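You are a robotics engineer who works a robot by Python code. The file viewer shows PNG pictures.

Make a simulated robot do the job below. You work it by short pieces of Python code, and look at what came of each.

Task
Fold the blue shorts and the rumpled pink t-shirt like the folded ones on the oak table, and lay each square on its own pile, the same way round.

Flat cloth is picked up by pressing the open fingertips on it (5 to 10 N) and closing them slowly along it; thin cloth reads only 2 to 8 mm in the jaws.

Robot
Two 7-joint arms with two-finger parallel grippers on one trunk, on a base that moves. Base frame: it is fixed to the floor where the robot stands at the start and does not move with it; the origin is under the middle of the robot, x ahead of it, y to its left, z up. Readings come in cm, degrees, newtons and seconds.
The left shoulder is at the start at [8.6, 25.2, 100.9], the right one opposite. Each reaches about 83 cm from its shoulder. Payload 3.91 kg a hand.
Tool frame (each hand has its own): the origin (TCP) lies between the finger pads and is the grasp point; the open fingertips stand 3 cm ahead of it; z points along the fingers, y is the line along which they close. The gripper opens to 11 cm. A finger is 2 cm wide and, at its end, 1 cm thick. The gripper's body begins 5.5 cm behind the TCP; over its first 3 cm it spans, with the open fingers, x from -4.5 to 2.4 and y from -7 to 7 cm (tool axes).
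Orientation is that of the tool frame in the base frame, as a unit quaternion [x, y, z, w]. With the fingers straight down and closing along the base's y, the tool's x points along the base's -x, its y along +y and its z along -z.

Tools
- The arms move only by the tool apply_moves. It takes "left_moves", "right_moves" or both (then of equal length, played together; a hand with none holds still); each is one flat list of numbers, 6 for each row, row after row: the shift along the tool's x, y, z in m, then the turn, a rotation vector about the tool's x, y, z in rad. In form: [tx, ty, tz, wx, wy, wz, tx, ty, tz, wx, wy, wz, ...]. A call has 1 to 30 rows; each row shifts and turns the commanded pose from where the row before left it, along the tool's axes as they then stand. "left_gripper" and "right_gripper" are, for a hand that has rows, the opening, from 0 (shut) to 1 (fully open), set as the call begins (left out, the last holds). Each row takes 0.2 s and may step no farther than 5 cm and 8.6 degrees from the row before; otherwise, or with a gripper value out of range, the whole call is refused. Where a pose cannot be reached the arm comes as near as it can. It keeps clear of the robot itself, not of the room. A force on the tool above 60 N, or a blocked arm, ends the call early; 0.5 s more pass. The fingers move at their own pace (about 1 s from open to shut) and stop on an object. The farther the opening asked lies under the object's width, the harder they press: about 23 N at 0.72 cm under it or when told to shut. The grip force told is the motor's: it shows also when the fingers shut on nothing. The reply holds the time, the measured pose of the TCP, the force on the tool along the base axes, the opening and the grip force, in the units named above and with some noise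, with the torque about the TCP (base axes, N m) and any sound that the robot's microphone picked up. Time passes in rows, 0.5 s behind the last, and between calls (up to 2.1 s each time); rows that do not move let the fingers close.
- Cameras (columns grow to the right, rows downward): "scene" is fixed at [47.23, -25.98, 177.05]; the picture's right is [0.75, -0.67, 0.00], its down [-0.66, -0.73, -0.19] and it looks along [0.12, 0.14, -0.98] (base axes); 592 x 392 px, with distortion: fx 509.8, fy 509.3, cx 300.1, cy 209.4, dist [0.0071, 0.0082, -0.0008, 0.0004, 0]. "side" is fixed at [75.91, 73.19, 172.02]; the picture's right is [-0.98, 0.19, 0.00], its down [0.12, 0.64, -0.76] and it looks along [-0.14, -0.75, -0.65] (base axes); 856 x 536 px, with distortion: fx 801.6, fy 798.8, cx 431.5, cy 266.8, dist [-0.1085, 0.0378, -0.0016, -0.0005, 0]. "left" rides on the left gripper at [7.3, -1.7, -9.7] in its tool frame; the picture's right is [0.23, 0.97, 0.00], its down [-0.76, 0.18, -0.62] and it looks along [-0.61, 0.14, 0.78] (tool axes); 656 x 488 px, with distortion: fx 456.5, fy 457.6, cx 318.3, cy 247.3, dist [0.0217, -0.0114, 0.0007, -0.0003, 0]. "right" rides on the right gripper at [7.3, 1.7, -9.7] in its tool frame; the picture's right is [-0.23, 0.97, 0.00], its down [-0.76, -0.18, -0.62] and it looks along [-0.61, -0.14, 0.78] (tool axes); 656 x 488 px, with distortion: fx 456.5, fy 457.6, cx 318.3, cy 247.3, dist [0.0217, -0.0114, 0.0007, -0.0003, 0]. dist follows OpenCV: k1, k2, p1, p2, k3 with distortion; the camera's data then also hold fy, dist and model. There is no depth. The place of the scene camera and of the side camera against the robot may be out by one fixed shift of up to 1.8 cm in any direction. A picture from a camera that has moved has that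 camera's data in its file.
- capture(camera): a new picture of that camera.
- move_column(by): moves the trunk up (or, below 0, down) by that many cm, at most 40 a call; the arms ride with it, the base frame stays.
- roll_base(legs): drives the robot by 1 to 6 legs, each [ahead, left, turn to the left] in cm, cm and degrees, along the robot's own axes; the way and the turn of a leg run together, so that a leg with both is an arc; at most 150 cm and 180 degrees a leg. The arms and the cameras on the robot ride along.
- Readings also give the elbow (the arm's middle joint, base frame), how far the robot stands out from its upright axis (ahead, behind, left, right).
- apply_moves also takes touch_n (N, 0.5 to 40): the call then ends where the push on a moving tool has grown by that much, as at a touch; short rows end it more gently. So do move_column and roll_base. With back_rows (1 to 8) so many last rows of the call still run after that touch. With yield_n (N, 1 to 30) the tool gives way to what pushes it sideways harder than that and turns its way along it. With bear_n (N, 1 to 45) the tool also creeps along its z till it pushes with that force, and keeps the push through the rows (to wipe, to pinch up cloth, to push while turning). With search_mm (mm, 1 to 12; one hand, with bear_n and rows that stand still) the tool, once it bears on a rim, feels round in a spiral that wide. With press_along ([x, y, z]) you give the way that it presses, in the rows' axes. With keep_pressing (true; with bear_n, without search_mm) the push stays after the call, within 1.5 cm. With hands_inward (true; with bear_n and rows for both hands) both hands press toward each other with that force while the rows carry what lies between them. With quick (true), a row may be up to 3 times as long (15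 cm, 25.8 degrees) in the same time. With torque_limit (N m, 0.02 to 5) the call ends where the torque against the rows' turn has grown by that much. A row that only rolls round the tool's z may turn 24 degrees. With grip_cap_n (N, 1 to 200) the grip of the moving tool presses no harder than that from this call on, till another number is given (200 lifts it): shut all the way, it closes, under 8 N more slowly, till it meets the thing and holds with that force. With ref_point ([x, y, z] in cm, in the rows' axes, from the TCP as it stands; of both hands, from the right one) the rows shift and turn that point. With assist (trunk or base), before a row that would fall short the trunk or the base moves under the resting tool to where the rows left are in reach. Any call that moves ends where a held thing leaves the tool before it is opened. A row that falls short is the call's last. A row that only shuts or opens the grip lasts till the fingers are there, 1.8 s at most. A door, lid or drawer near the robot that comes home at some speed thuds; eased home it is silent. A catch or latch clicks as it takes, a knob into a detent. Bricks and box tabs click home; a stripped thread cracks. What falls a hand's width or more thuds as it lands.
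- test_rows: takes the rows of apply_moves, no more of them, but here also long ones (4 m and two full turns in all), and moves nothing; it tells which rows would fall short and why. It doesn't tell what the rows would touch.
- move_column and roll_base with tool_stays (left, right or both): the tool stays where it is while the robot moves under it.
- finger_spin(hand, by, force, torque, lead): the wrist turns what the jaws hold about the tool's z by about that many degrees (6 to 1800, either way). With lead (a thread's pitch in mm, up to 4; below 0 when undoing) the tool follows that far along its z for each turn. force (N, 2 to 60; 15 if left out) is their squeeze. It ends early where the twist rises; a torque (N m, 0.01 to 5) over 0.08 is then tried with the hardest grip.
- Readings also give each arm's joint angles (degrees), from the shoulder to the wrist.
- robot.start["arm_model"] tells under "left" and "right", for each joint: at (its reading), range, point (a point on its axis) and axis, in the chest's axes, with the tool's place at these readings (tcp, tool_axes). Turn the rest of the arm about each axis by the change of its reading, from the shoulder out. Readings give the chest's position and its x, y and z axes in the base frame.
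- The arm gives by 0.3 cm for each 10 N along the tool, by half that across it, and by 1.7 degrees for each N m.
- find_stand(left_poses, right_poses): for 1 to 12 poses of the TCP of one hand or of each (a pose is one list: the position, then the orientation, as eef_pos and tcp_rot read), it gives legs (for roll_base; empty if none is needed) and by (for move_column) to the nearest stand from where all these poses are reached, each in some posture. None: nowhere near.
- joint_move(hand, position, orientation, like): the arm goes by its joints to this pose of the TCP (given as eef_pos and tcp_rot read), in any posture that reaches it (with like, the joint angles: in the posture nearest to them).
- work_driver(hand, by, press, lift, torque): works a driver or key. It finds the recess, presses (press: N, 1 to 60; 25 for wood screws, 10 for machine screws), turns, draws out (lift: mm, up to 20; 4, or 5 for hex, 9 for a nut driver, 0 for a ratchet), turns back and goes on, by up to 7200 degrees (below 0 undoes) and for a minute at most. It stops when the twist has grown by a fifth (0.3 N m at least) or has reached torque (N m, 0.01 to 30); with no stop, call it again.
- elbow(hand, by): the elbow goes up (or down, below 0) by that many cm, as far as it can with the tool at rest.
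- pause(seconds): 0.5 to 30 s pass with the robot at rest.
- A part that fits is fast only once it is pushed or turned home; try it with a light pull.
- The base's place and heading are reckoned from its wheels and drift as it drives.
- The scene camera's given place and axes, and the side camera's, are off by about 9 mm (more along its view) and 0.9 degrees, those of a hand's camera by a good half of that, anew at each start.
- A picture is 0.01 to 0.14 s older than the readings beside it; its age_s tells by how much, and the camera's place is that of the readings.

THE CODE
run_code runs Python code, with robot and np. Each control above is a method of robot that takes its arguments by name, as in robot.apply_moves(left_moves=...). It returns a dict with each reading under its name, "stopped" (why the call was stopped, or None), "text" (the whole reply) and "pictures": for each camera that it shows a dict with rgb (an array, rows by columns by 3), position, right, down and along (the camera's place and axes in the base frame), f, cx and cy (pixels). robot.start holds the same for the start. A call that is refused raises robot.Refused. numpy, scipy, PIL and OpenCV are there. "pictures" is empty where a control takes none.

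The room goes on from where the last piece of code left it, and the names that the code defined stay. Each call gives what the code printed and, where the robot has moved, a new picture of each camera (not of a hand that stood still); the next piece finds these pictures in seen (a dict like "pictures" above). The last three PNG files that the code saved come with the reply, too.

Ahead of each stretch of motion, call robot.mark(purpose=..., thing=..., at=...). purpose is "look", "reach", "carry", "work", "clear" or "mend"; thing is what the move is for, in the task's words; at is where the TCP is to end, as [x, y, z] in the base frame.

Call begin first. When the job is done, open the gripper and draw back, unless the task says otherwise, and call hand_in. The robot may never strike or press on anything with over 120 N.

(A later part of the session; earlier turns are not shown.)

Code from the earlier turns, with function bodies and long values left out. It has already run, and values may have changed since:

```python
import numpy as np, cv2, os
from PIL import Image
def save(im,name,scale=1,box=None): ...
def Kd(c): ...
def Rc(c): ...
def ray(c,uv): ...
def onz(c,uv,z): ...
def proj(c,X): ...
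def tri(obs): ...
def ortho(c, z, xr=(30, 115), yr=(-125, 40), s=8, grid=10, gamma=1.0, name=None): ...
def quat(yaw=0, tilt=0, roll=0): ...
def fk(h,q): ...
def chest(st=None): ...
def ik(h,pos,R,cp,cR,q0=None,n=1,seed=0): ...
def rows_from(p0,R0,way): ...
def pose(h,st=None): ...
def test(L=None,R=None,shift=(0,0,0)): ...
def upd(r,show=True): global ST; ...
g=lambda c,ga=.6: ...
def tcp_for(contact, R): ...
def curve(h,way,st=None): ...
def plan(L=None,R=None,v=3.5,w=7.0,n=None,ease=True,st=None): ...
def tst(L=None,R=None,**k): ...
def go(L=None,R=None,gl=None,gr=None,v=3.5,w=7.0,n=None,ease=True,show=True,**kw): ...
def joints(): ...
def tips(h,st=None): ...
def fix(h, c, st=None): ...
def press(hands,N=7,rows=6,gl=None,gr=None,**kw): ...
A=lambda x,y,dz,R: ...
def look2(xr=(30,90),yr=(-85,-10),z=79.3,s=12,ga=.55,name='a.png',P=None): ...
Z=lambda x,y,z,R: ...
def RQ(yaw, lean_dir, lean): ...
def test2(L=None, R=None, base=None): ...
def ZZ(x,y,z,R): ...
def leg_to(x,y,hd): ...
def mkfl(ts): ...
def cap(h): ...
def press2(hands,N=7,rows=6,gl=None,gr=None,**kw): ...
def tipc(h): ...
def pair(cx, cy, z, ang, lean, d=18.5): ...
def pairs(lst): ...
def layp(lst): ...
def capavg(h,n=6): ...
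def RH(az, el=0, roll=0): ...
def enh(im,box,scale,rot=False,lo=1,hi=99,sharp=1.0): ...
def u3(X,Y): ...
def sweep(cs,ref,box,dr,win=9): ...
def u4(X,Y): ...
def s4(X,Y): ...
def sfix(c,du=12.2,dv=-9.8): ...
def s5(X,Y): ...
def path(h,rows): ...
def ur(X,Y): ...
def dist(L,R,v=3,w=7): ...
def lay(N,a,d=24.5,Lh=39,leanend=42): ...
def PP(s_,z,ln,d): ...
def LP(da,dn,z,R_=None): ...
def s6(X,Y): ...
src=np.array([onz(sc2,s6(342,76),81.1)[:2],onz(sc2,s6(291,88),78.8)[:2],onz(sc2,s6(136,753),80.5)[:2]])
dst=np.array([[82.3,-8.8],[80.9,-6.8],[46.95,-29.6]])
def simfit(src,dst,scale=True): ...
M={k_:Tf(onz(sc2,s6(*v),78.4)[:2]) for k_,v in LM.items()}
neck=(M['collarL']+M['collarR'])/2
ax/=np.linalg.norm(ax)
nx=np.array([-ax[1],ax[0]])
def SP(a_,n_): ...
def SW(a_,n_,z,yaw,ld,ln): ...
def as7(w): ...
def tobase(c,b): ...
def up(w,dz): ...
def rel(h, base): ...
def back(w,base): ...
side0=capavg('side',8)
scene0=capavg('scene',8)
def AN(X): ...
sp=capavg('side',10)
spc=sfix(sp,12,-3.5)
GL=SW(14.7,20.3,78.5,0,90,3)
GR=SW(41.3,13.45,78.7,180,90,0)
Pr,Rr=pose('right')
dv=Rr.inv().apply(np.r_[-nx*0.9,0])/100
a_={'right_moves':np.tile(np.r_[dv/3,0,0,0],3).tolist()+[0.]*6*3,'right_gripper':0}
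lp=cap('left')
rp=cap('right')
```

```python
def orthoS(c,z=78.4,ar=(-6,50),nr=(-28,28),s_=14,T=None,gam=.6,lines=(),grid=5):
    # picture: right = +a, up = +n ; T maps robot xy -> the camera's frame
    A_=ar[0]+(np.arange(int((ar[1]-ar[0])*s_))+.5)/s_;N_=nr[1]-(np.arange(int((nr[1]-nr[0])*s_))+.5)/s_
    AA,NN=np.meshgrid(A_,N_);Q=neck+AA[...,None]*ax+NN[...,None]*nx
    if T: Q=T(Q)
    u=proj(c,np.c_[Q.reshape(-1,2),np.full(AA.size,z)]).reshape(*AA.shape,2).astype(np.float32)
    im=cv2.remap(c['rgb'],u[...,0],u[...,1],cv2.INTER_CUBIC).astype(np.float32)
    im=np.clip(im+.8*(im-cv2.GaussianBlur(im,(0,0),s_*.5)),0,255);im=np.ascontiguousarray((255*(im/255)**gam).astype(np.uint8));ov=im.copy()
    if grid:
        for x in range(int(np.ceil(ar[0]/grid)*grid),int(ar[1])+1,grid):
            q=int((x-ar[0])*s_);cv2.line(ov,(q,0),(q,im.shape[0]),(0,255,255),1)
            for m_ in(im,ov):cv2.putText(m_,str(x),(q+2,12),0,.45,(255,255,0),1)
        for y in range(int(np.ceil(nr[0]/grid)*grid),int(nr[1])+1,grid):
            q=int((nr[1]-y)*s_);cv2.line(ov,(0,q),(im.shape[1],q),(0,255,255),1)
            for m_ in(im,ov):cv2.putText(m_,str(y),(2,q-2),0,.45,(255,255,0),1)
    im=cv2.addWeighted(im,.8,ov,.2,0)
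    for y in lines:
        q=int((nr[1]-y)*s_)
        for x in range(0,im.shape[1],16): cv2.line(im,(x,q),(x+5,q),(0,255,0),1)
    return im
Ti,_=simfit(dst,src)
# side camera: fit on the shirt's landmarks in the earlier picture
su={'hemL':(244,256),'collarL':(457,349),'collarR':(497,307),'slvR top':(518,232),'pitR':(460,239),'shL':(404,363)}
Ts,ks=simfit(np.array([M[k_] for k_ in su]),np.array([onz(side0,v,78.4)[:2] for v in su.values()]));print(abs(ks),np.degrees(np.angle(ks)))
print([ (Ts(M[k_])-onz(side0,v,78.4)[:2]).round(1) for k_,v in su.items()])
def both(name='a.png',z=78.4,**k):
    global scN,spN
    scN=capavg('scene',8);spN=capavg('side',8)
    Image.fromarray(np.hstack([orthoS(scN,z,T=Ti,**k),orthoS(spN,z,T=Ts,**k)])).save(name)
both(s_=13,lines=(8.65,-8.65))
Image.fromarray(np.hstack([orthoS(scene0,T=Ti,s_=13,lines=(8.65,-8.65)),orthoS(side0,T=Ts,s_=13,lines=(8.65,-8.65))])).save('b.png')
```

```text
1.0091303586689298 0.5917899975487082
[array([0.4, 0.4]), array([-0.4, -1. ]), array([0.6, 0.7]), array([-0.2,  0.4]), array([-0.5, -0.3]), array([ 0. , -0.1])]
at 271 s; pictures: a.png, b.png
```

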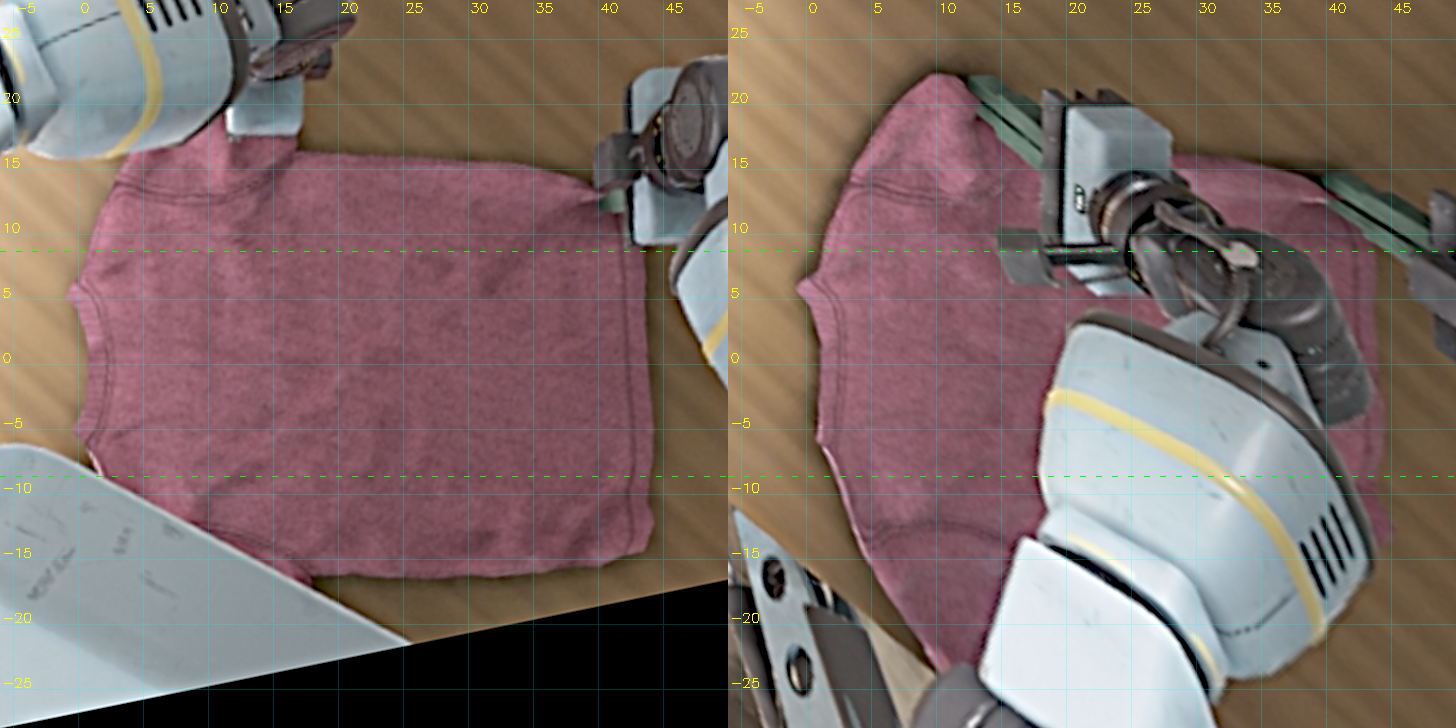

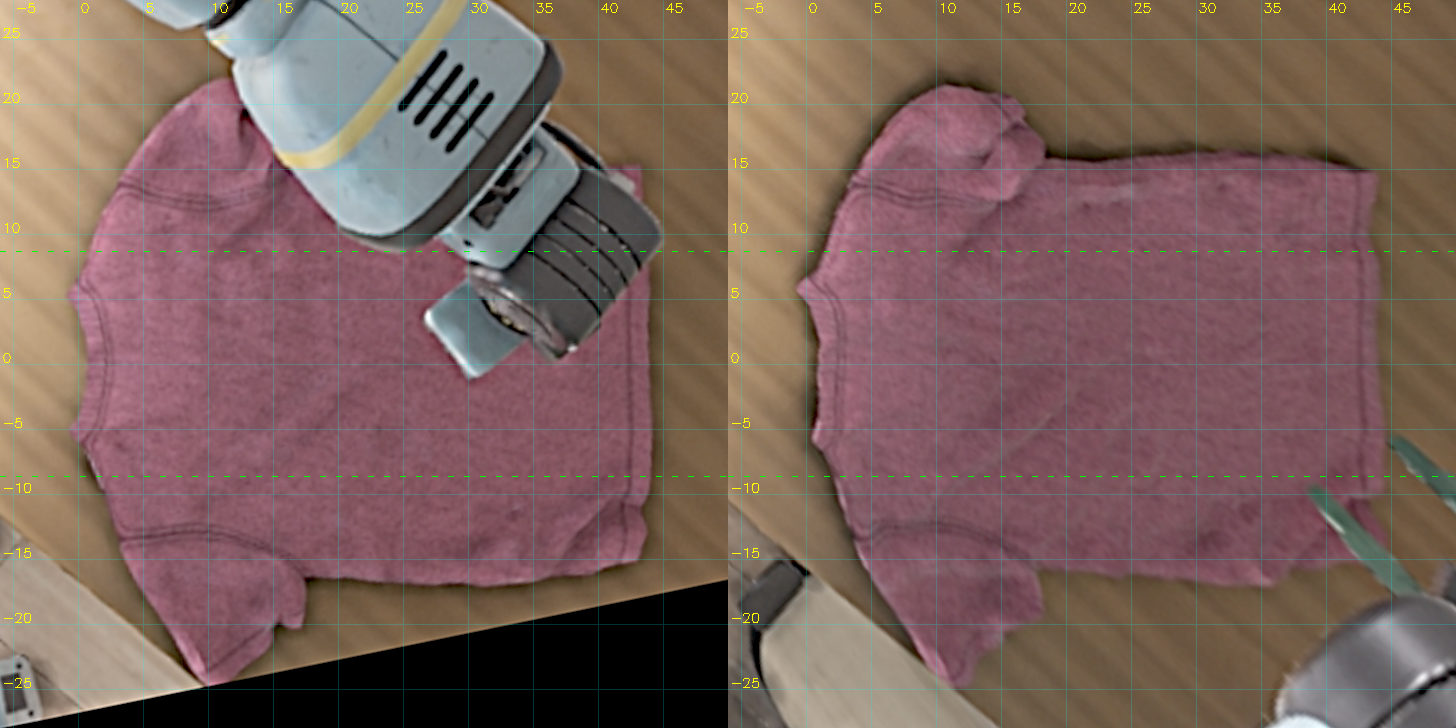

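```python
L=[SW(11.3,22.0,80.6,20,90,3),SW(10.6,17,86,12,90,8),SW(10.4,9.3,91.6,-5,90,14),SW(10.3,1.5,86.2,-28,90,18),SW(10.3,-4.8,80.6,-45,90,22)]
R=[SW(41.2,12.6,78.8,180,90,2),SW(41.2,11.4,80.2,180,90,12),SW(41.2,8.9,82.0,180,90,26),SW(41.2,6.9,80.9,180,90,40),SW(41.2,5.6,80.0,180,90,48)]
t=tst(L,R,v=1.8);print(t[:400])
if 'short' not in t:
    robot.mark(purpose="work",thing="pink t-shirt: fold the far side in",at=L[-1][0].round(1).tolist())
    r=go(L[:3],R[:3],v=1.8,w=5)
    both(s_=13,lines=(8.65,-8.65))
    Image.fromarray(enh(spN,(220,160,540,400),3.4,sharp=.4)).save('b.png')
```

```text
25 rows: every row is in reach
t 274.3 L [66.12, -20.5, 94.39] F[1.0, -0.9, -0.7] gap 0.25 g 23.2 | R [83.48, -45.99, 84.56] F[-0.9, -0.2, -0.6] gap 0.34 g 23.2 | stopped: None
    ["left joints allow a turn about the tool's z of: [180.0, -190.0]", "right joints allow a turn about the tool's z of: [290.0, -150.0]", 'stops so far: 1']
at 274 s; pictures: scene, right, left, side, a.png, b.png
```

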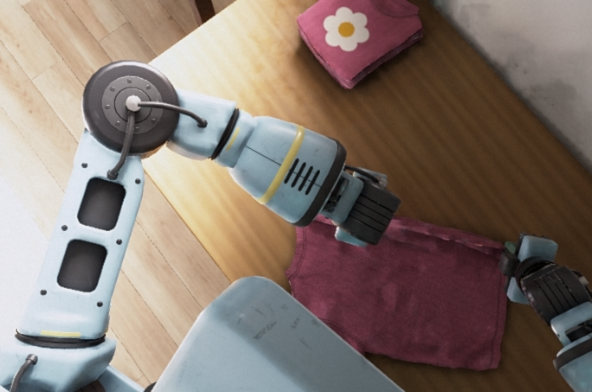

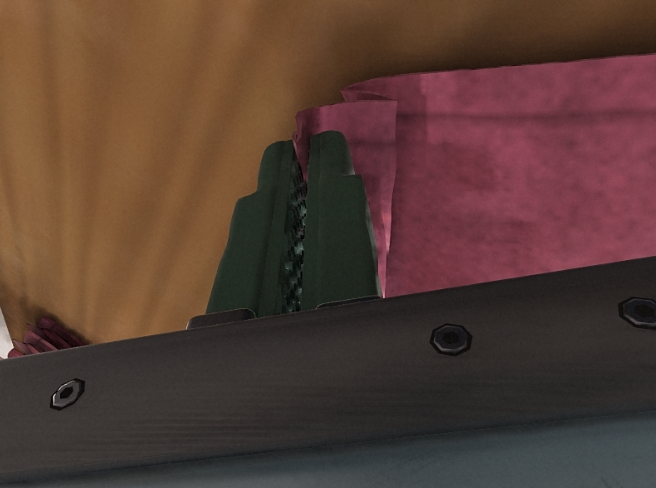

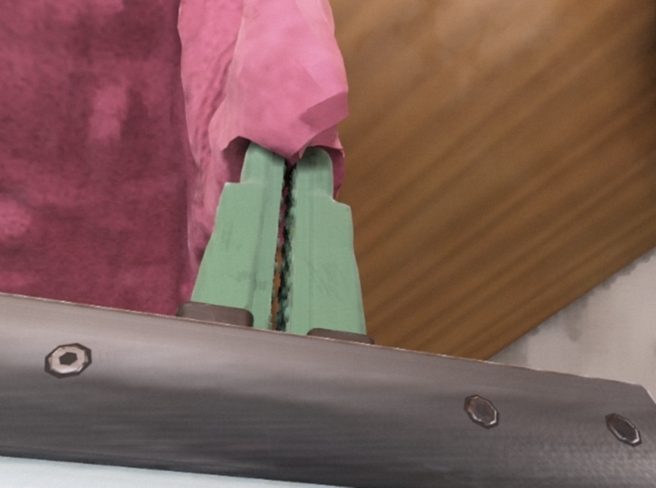

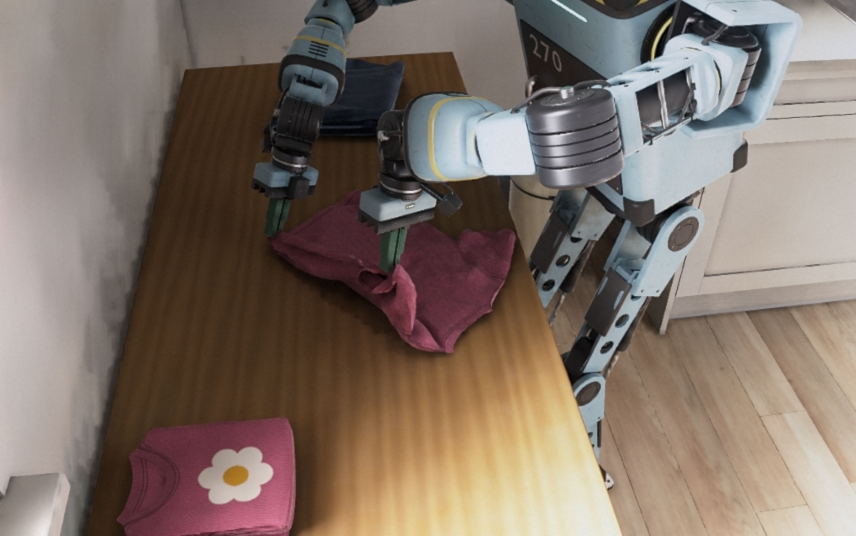

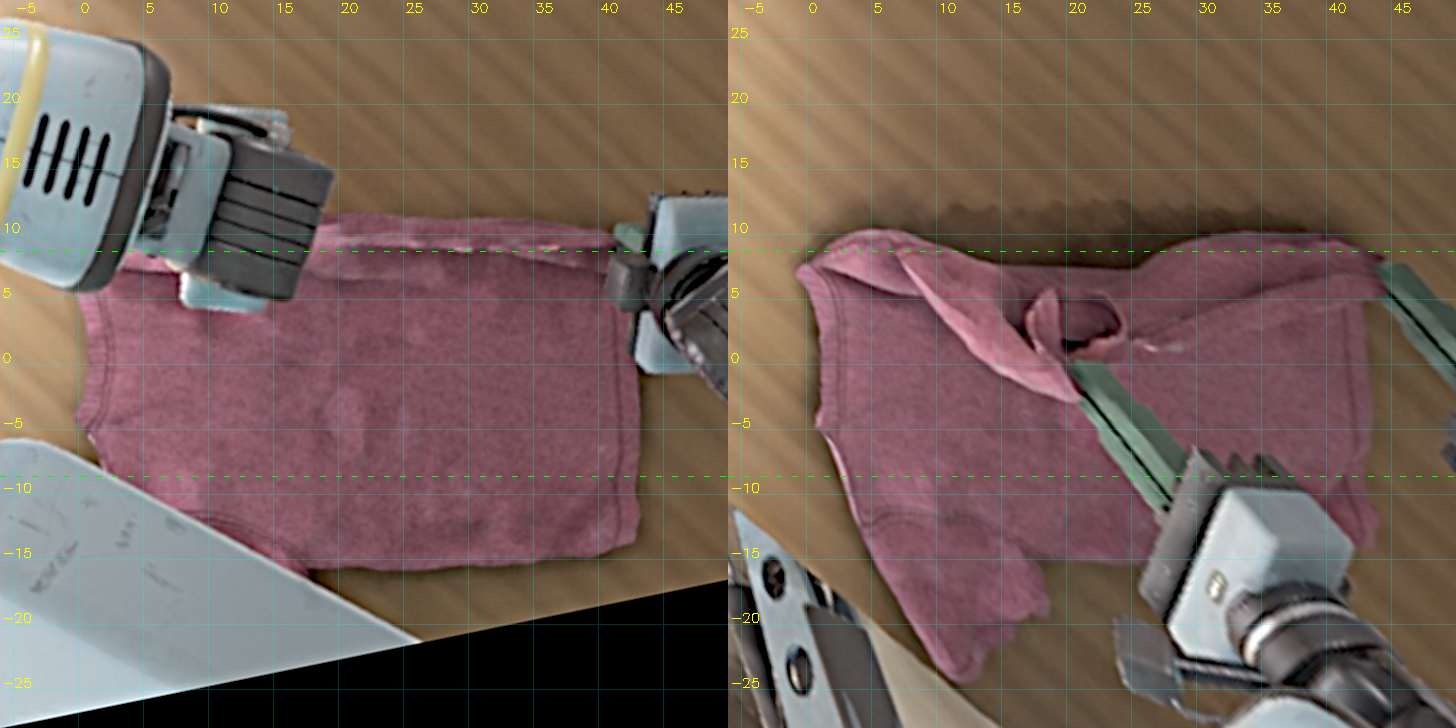

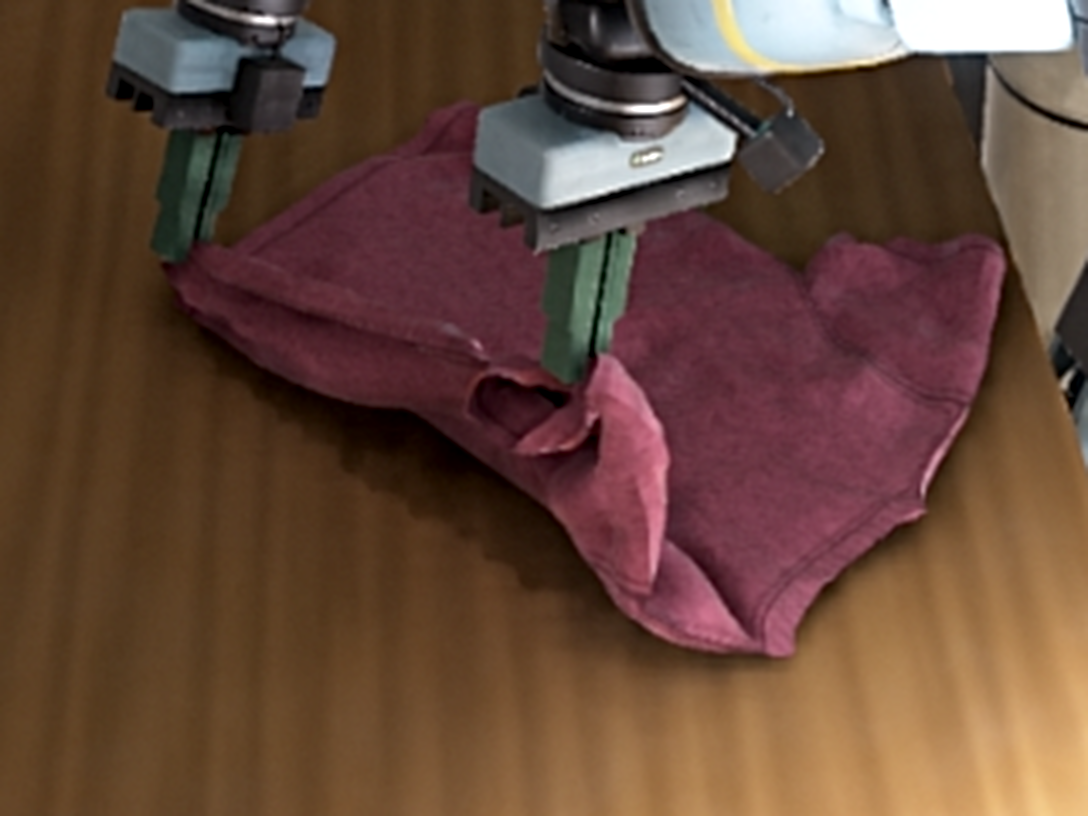

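```python
L=[SW(10.0,2.0,86.6,-28,90,18),SW(9.8,-4.2,80.8,-45,90,22)]
R=[SW(41.0,7.2,81.1,180,90,40),SW(40.9,6.0,80.1,180,90,48)]
t=tst(L,R,v=1.8);print(t[:400])
if 'short' not in t:
    r=go(L,R,v=1.8,w=5)
    both(s_=13,lines=(9.45,-7.85))
    Image.fromarray(enh(spN,(220,160,540,400),3.4,sharp=.4)).save('b.png')
```

```text
12 rows: every row is in reach
t 277.1 L [54.66, -28.2, 83.66] F[1.4, -0.9, -0.8] gap 0.25 g 22.7 | R [80.3, -47.89, 82.09] F[-1.7, -0.8, -1.8] gap 0.34 g 22.9 | stopped: None
    ["left joints allow a turn about the tool's z of: [200.0, -250.0]", "right joints allow a turn about the tool's z of: [280.0, -210.0]", 'stops so far: 1']
at 277 s; pictures: scene, right, left, side, a.png, b.png
```

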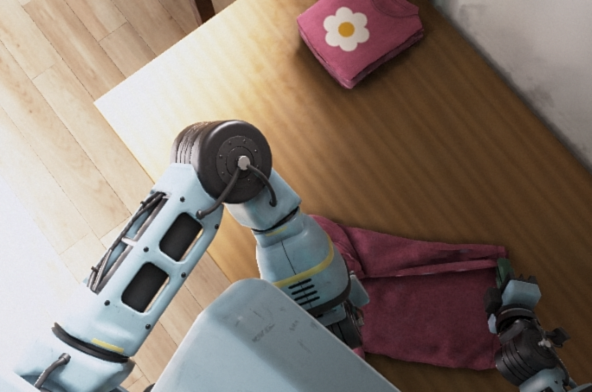

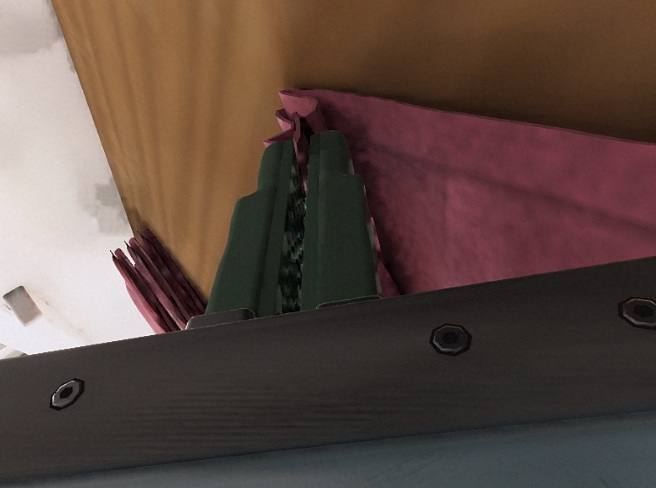

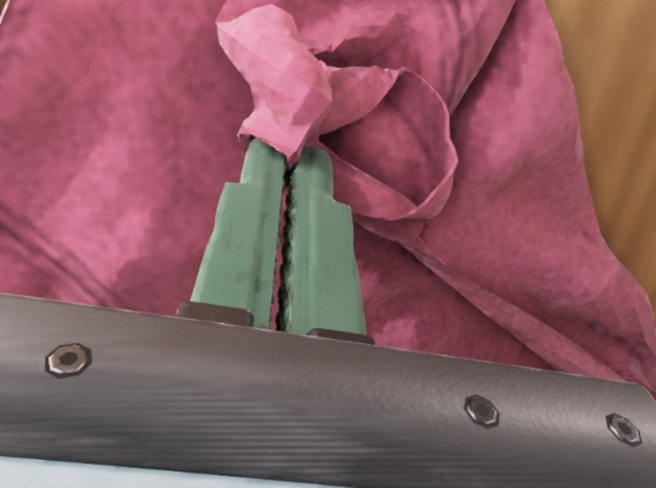

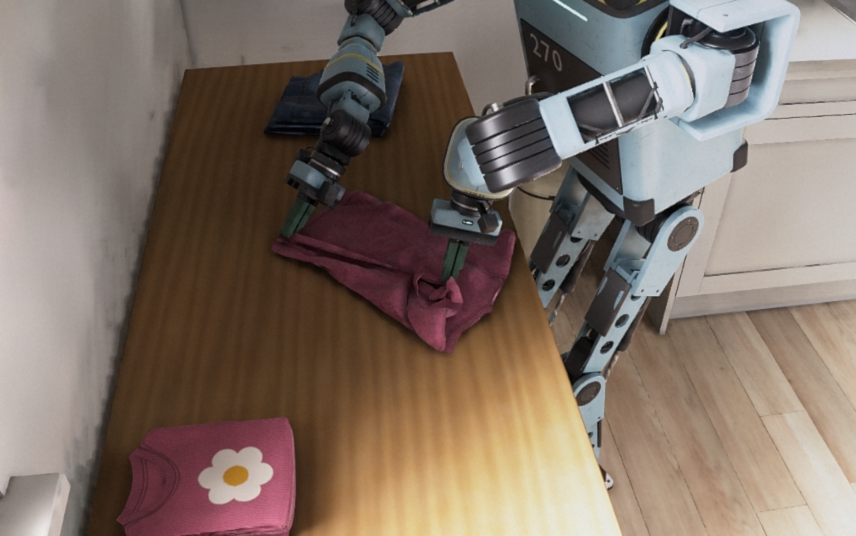

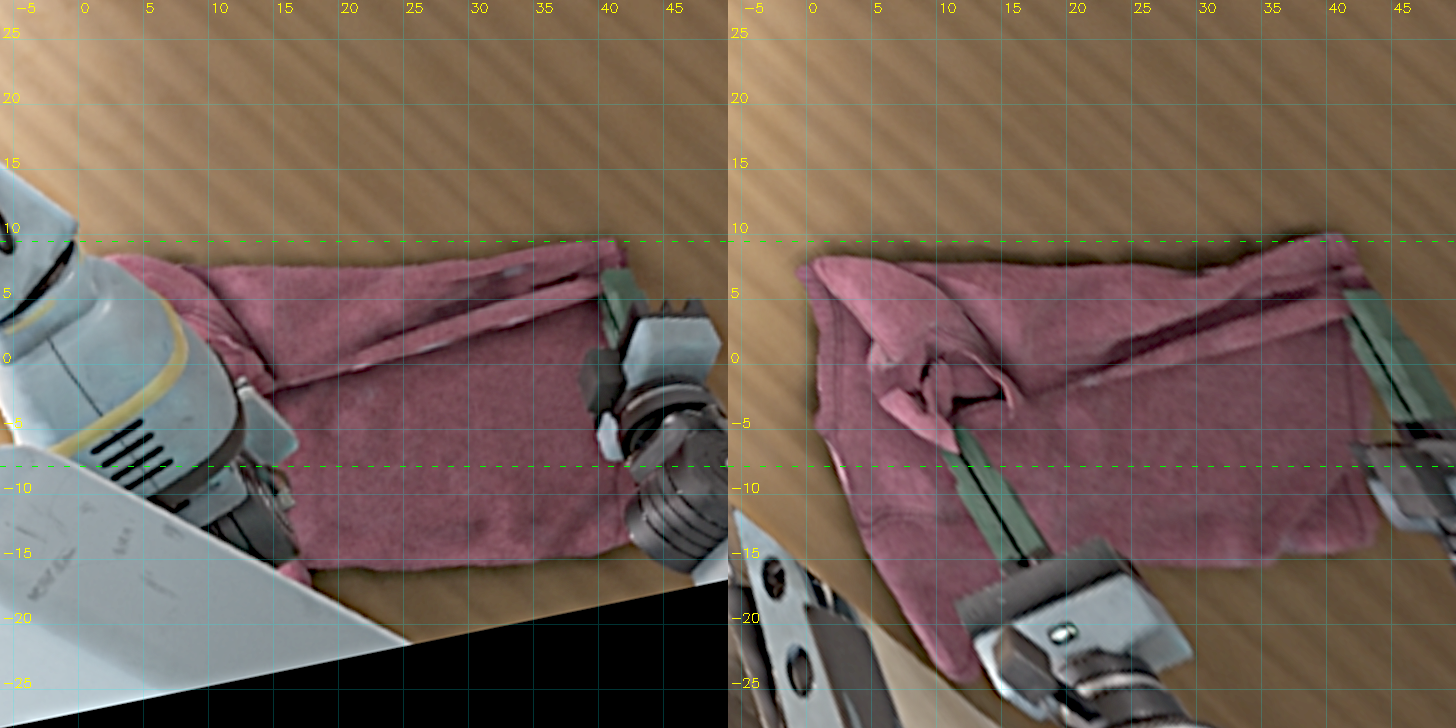

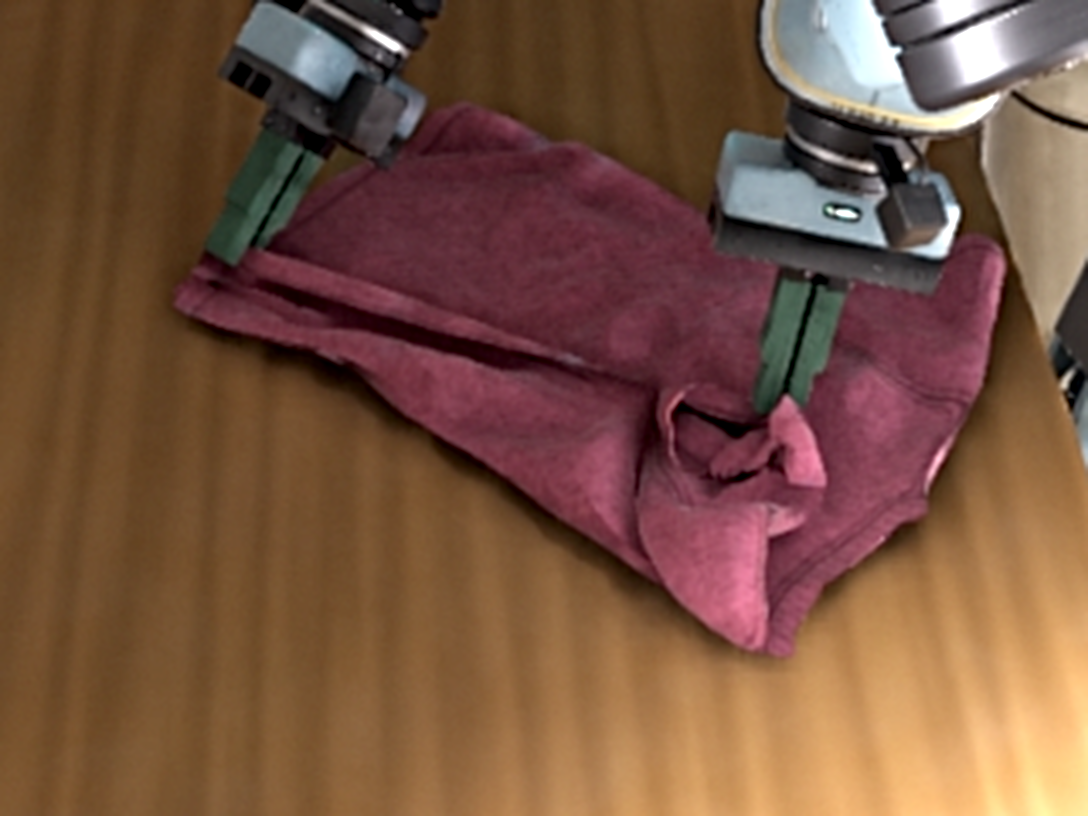

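```python
robot.mark(purpose="mend",thing="pink t-shirt: bunched far sleeve, take it by its true corner",at=[53,-22,92])
r=upd(robot.apply_moves(left_moves=[0.]*6*2,left_gripper=2.2/11))
L=[SW(10.2,-5.5,84,-42,90,20),SW(6.0,-3.0,89,-10,90,8)]
t=tst(L,None,v=2.2);print(t[:300])
if 'short' not in t:
    r=go(L,None,gl=4,v=2.2)
    lp=capavg('left',3);spN=capavg('side',10)
    Image.fromarray(enh(lp,(60,0,600,340),2.4,sharp=.5)).save('b.png')
    Image.fromarray(enh(spN,(380,250,500,365),9,sharp=.5)).save('a.png')
```

```text
t 277.9 L [54.6, -28.12, 83.65] F[0.5, -0.2, -0.4] gap 2.23 g 0.1 | R [80.35, -47.94, 82.07] F[-0.6, -1.7, -1.9] gap 0.34 g 22.5 | stopped: None
    ["left joints allow a turn about the tool's z of: [200.0, -250.0]", 'stops so far: 1']
9 rows: every row is in reach
t 280.2 L [53.97, -24.07, 91.93] F[0.0, -0.2, -0.4] gap 4.03 g 0.0 | R [80.33, -47.94, 82.04] F[-0.5, -1.9, -2.1] gap 0.34 g 22.8 | stopped: None
    ["left joints allow a turn about the tool's z of: [210.0, -170.0]", 'stops so far: 1']
at 280 s; pictures: scene, left, side, b.png, a.png
```

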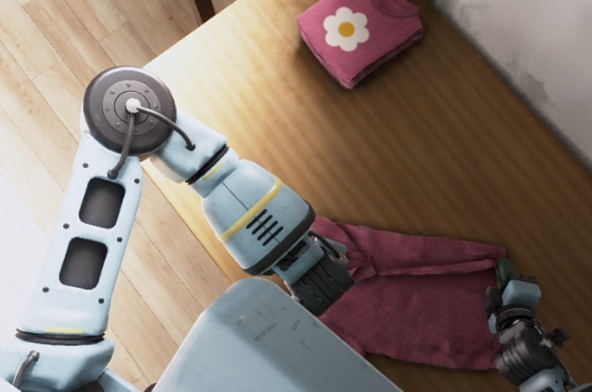

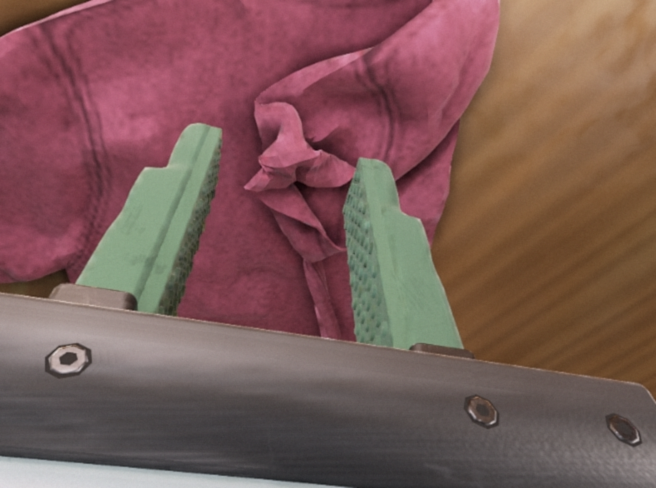

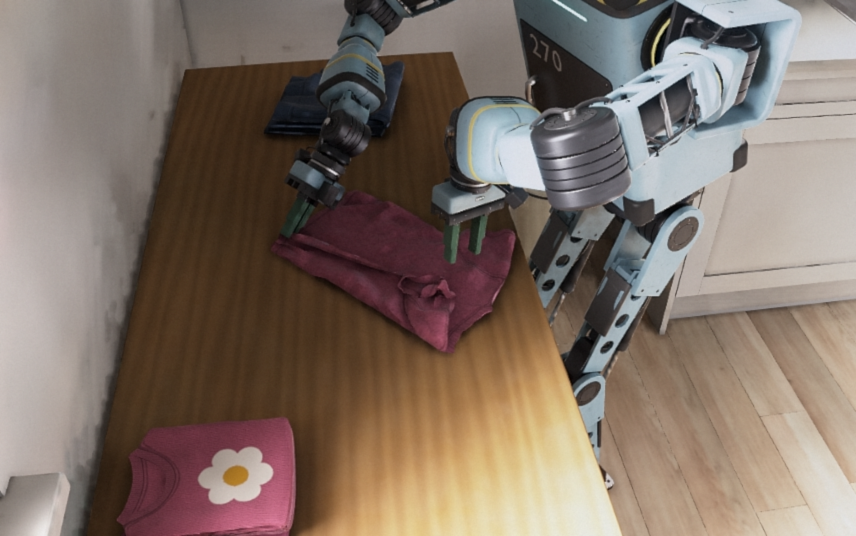

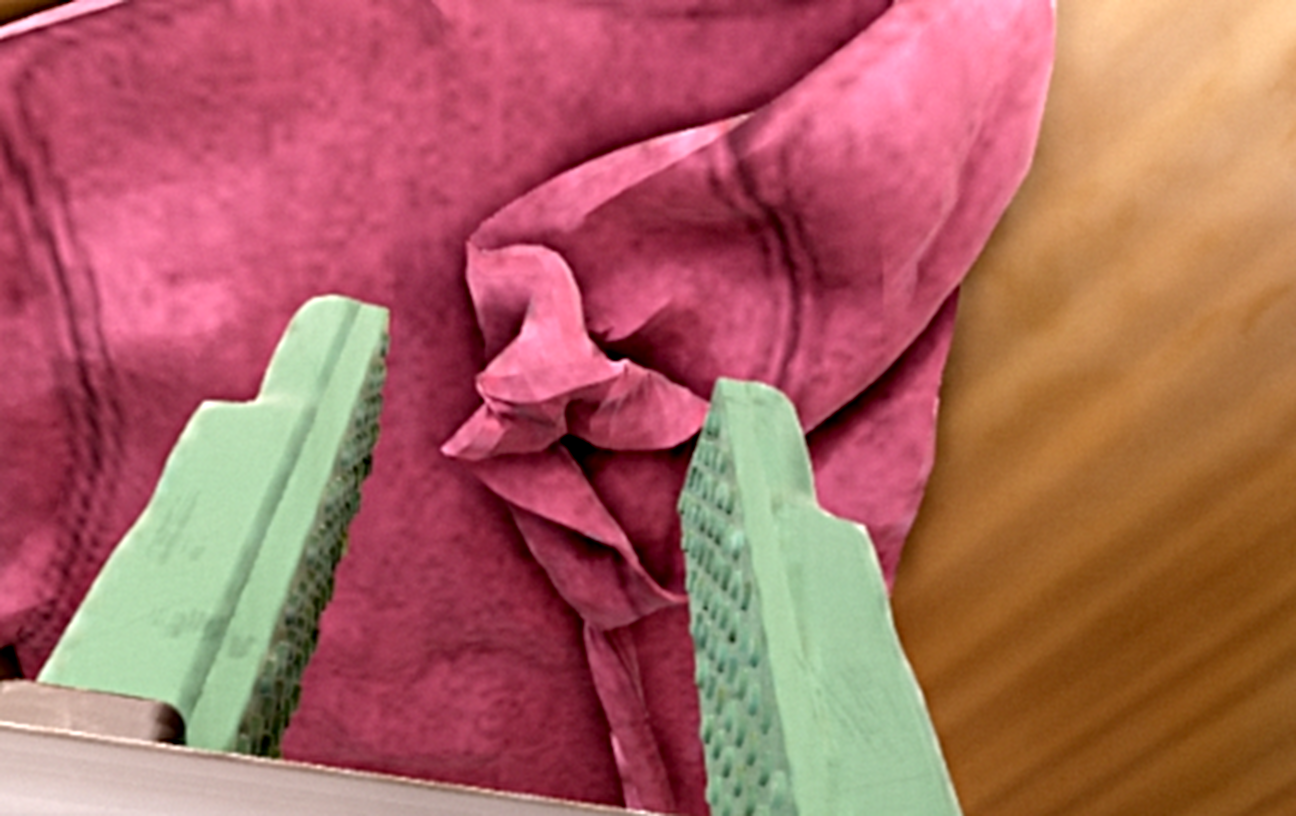

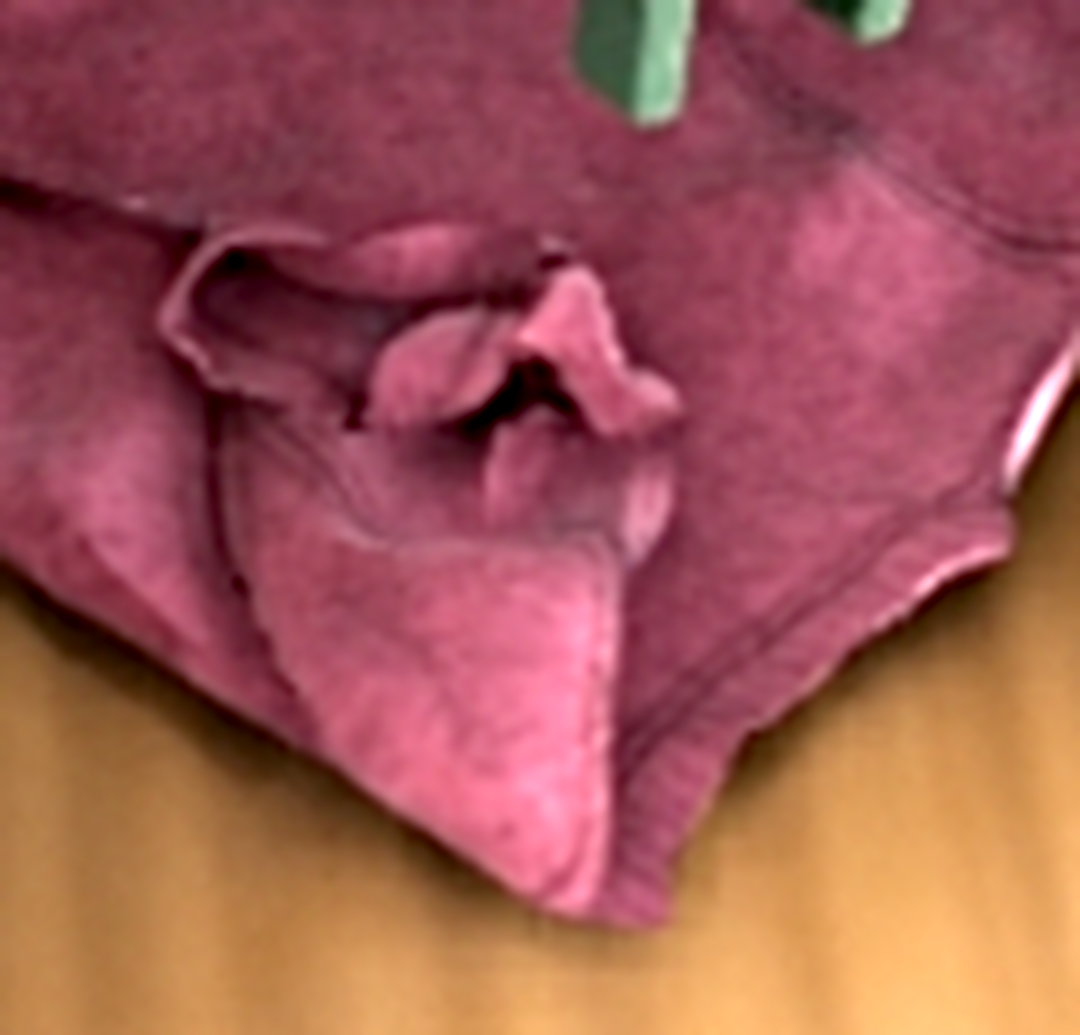

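```python
Pl,Rl=pose('left')
pp=np.array([proj(spN,tipc('left')+Rl.apply([0,sg*2.5,0])) for sg in (1,-1)]);off=(np.array([(450.2,261.7),(475.6,252.8)])-pp);print(off.round(1))
spc=sfix(spN,*off.mean(0))
def ul(X,Y): return (60+X/2.4,Y/2.4)
def us(X,Y): return (380+X/9,250+Y/9)
for nm,a_,b_ in (('crest',ul(485,380),us(575,268)),('base L',ul(470,245),us(680,405)),('base R',ul(560,255),us(610,430)),('crest R',ul(600,365),us(520,340)),('pinched',ul(445,450),us(550,243)),('wing',ul(700,410),us(375,400)),('shoulder',ul(745,120),us(615,560)),('pit',ul(600,625),us(205,228))):
    X,e=tri([(lp,a_),(spc,b_)]);print(nm,AN(X).round(1),X[2].round(1),np.round(e,2))
```

```text
[[11.2 -3.8]
 [12.4 -4.2]]
crest [10.2 -3.3] 81.0 [0.42 0.42]
base L [ 7.9 -3.5] 79.0 [0.19 0.19]
base R [ 8.  -1.7] 79.5 [0.23 0.23]
crest R [ 9.7 -1. ] 81.2 [0.24 0.24]
pinched [12.1 -4.3] 80.1 [0.14 0.14]
wing [11.2  1.4] 80.3 [0.18 0.18]
shoulder [4.9 1.6] 80.6 [0.13 0.13]
pit [17.9 -0.6] 79.5 [0.03 0.03]
at 280 s; pictures: none, as the robot has not moved
```

```python
robot.mark(purpose="work",thing="pink t-shirt: draw the hem flap flat",at=SW(41.3,3.6,79.8,180,90,52)[0].round(1).tolist())
R=[SW(41.3,3.8,79.8,180,90,52)]
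t=tst(None,R,v=1.0);print(t[:200])
if 'short' not in t:
    r=go(None,R,v=1.0)
    both(s_=13,lines=(9.45,-7.85))
    Image.fromarray(np.hstack([enh(spN,(250,190,400,300),5,sharp=.4),enh(cap('right'),(200,20,500,240),2.5,sharp=.4)])).save('b.png')
```

```text
5 rows: every row is in reach
t 281.6 L [53.95, -24.1, 91.94] F[0.1, 0.0, -0.6] gap 4.03 g 0.1 | R [78.66, -49.59, 81.65] F[-0.5, -1.9, -2.0] gap 0.34 g 22.9 | stopped: None
    ["right joints allow a turn about the tool's z of: [270.0, -210.0]", 'stops so far: 1']
at 282 s; pictures: scene, right, side, a.png, b.png
```

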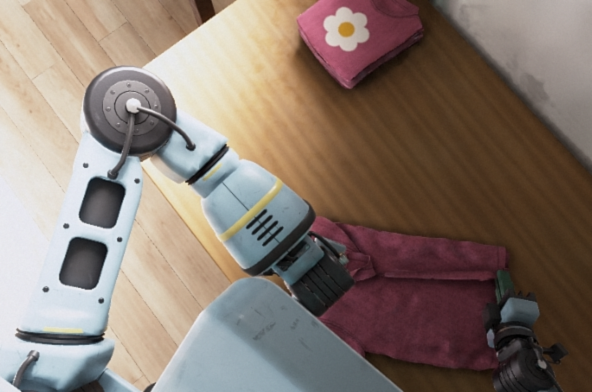

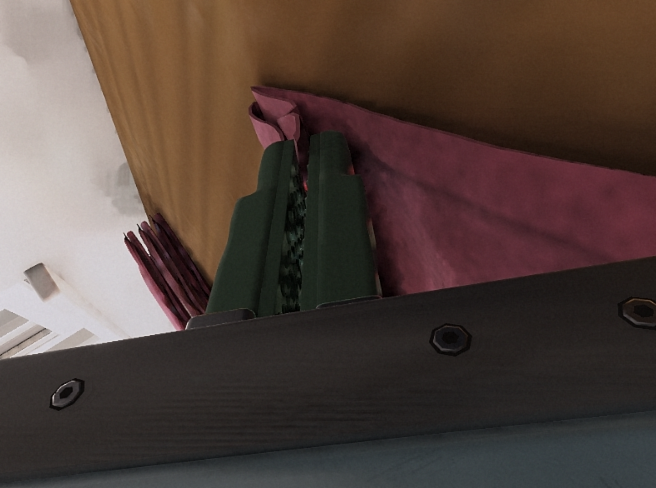

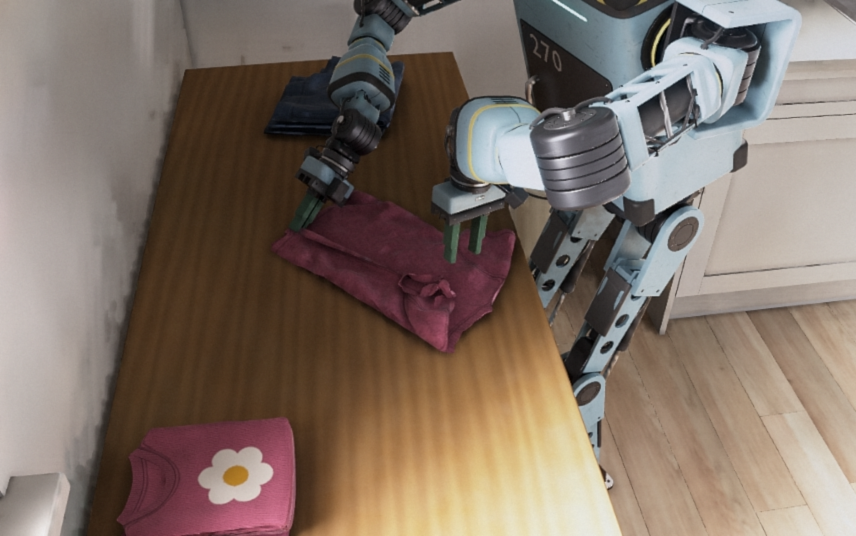

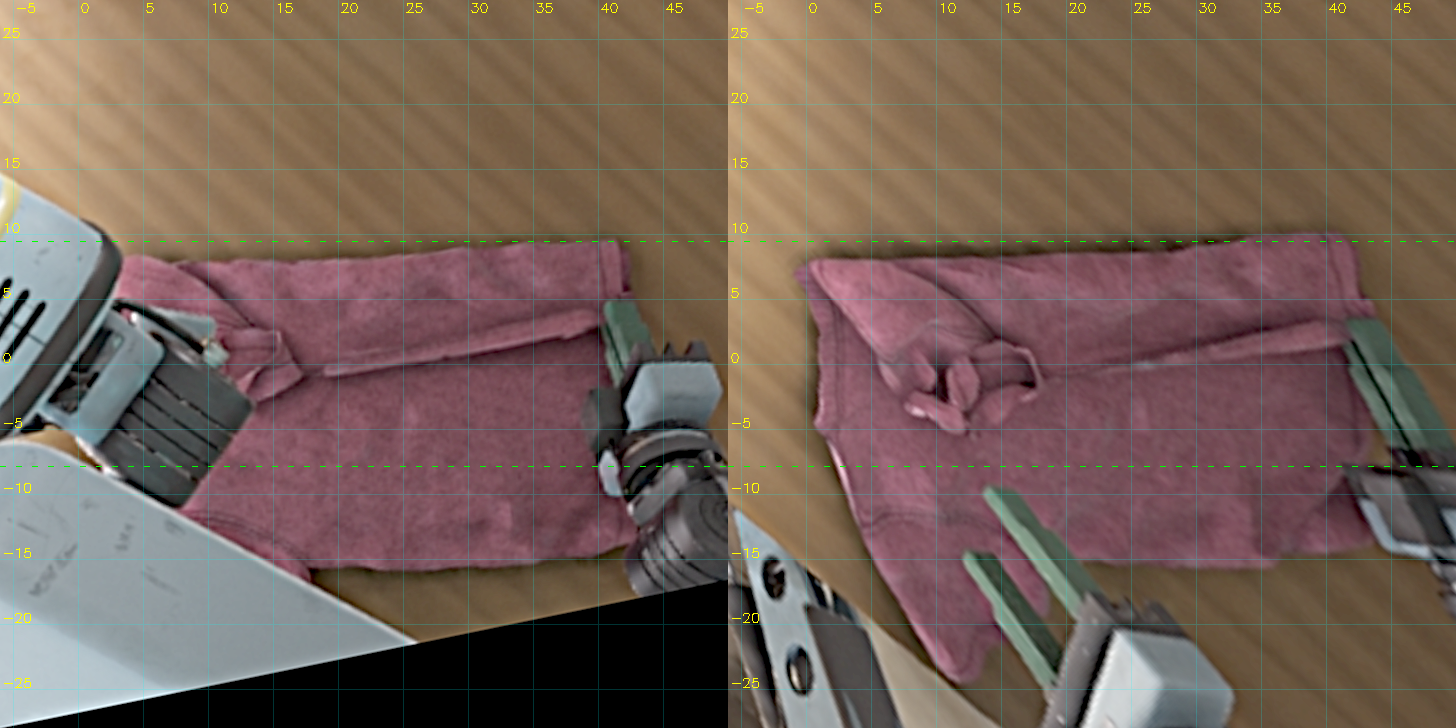

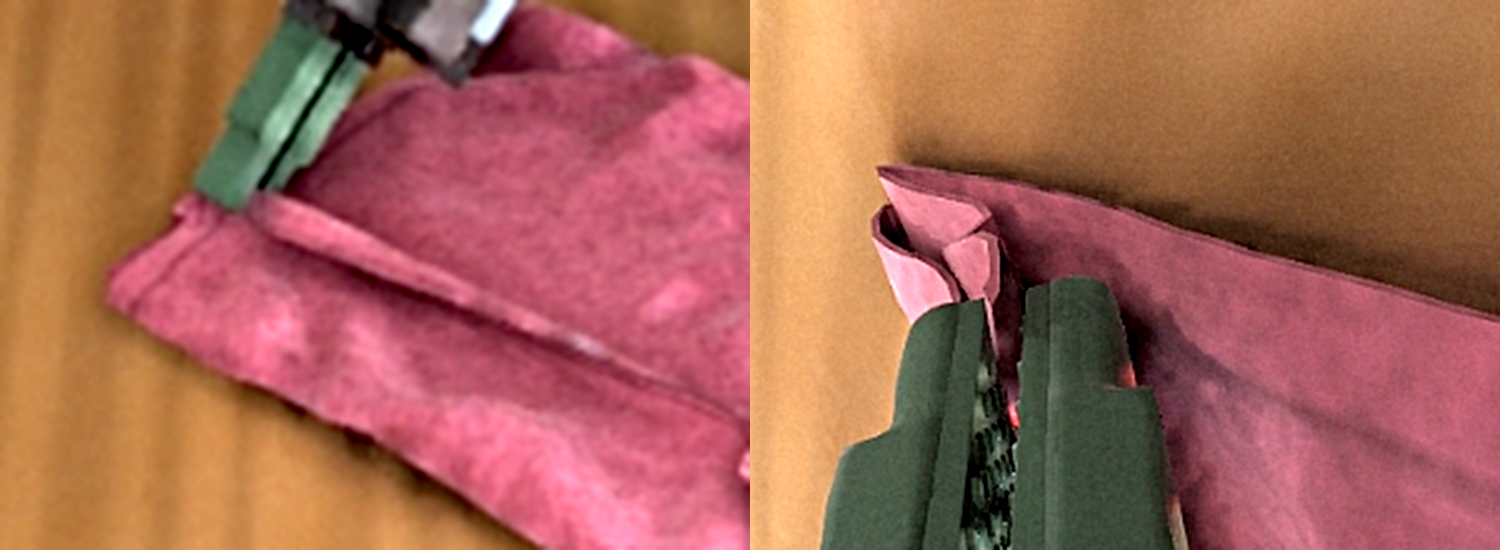

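```python
lpA=lp
Pr,Rr=pose('right');tr=tipc('right')
R=[ZZ(*(tr+np.r_[-nx*3,1.0]),Rr),SW(38,-4,86,185,95,50),SW(14.8,-9.5,83.0,200,110,52)]
L=[SW(6.5,0,89.5,-25,90,5),SW(8,4,90,-55,-90,3),SW(9,8,88,-90,-90,12)]
t=tst(L,R,v=3);print(t[:400])
if 'short' not in t:
    robot.mark(purpose="mend",thing="pink t-shirt: stretch the bunched far sleeve",at=R[-1][0].round(1).tolist())
    r=upd(robot.apply_moves(right_moves=[0.]*6*2,right_gripper=2.0/11))
    r=go(L,R,gl=8,v=3)
    both(s_=13,lines=(9.55,-7.75))
    lp=capavg('left',3);rp=capavg('right',3)
    Image.fromarray(enh(rp,(60,0,600,340),2.4,sharp=.5)).save('b.png')
    Image.fromarray(enh(lp,(60,0,600,340),2.4,sharp=.5)).save('c.png')
```

```text
17 rows: every row is in reach
t 282.4 L [53.94, -24.1, 91.92] F[0.1, 0.1, -0.4] gap 4.03 g 0.0 | R [78.7, -49.52, 81.83] F[0.6, -1.8, 1.4] gap 1.95 g 0.1 | stopped: None
    ["right joints allow a turn about the tool's z of: [270.0, -210.0]", 'stops so far: 1']
t 286.3 L [65.34, -19.27, 91.01] F[0.6, 0.4, 0.5] gap 8.03 g 0.0 | R [52.79, -36.71, 84.57] F[-0.2, -2.1, -2.0] gap 2.01 g 0.1 | stopped: None
    ["left joints allow a turn about the tool's z of: [70.0, -280.0]", "right joints allow a turn about the tool's z of: [170.0, -200.0]", 'stops so far: 1']
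at 286 s; pictures: scene, right, left, side, a.png, b.png, c.png
```

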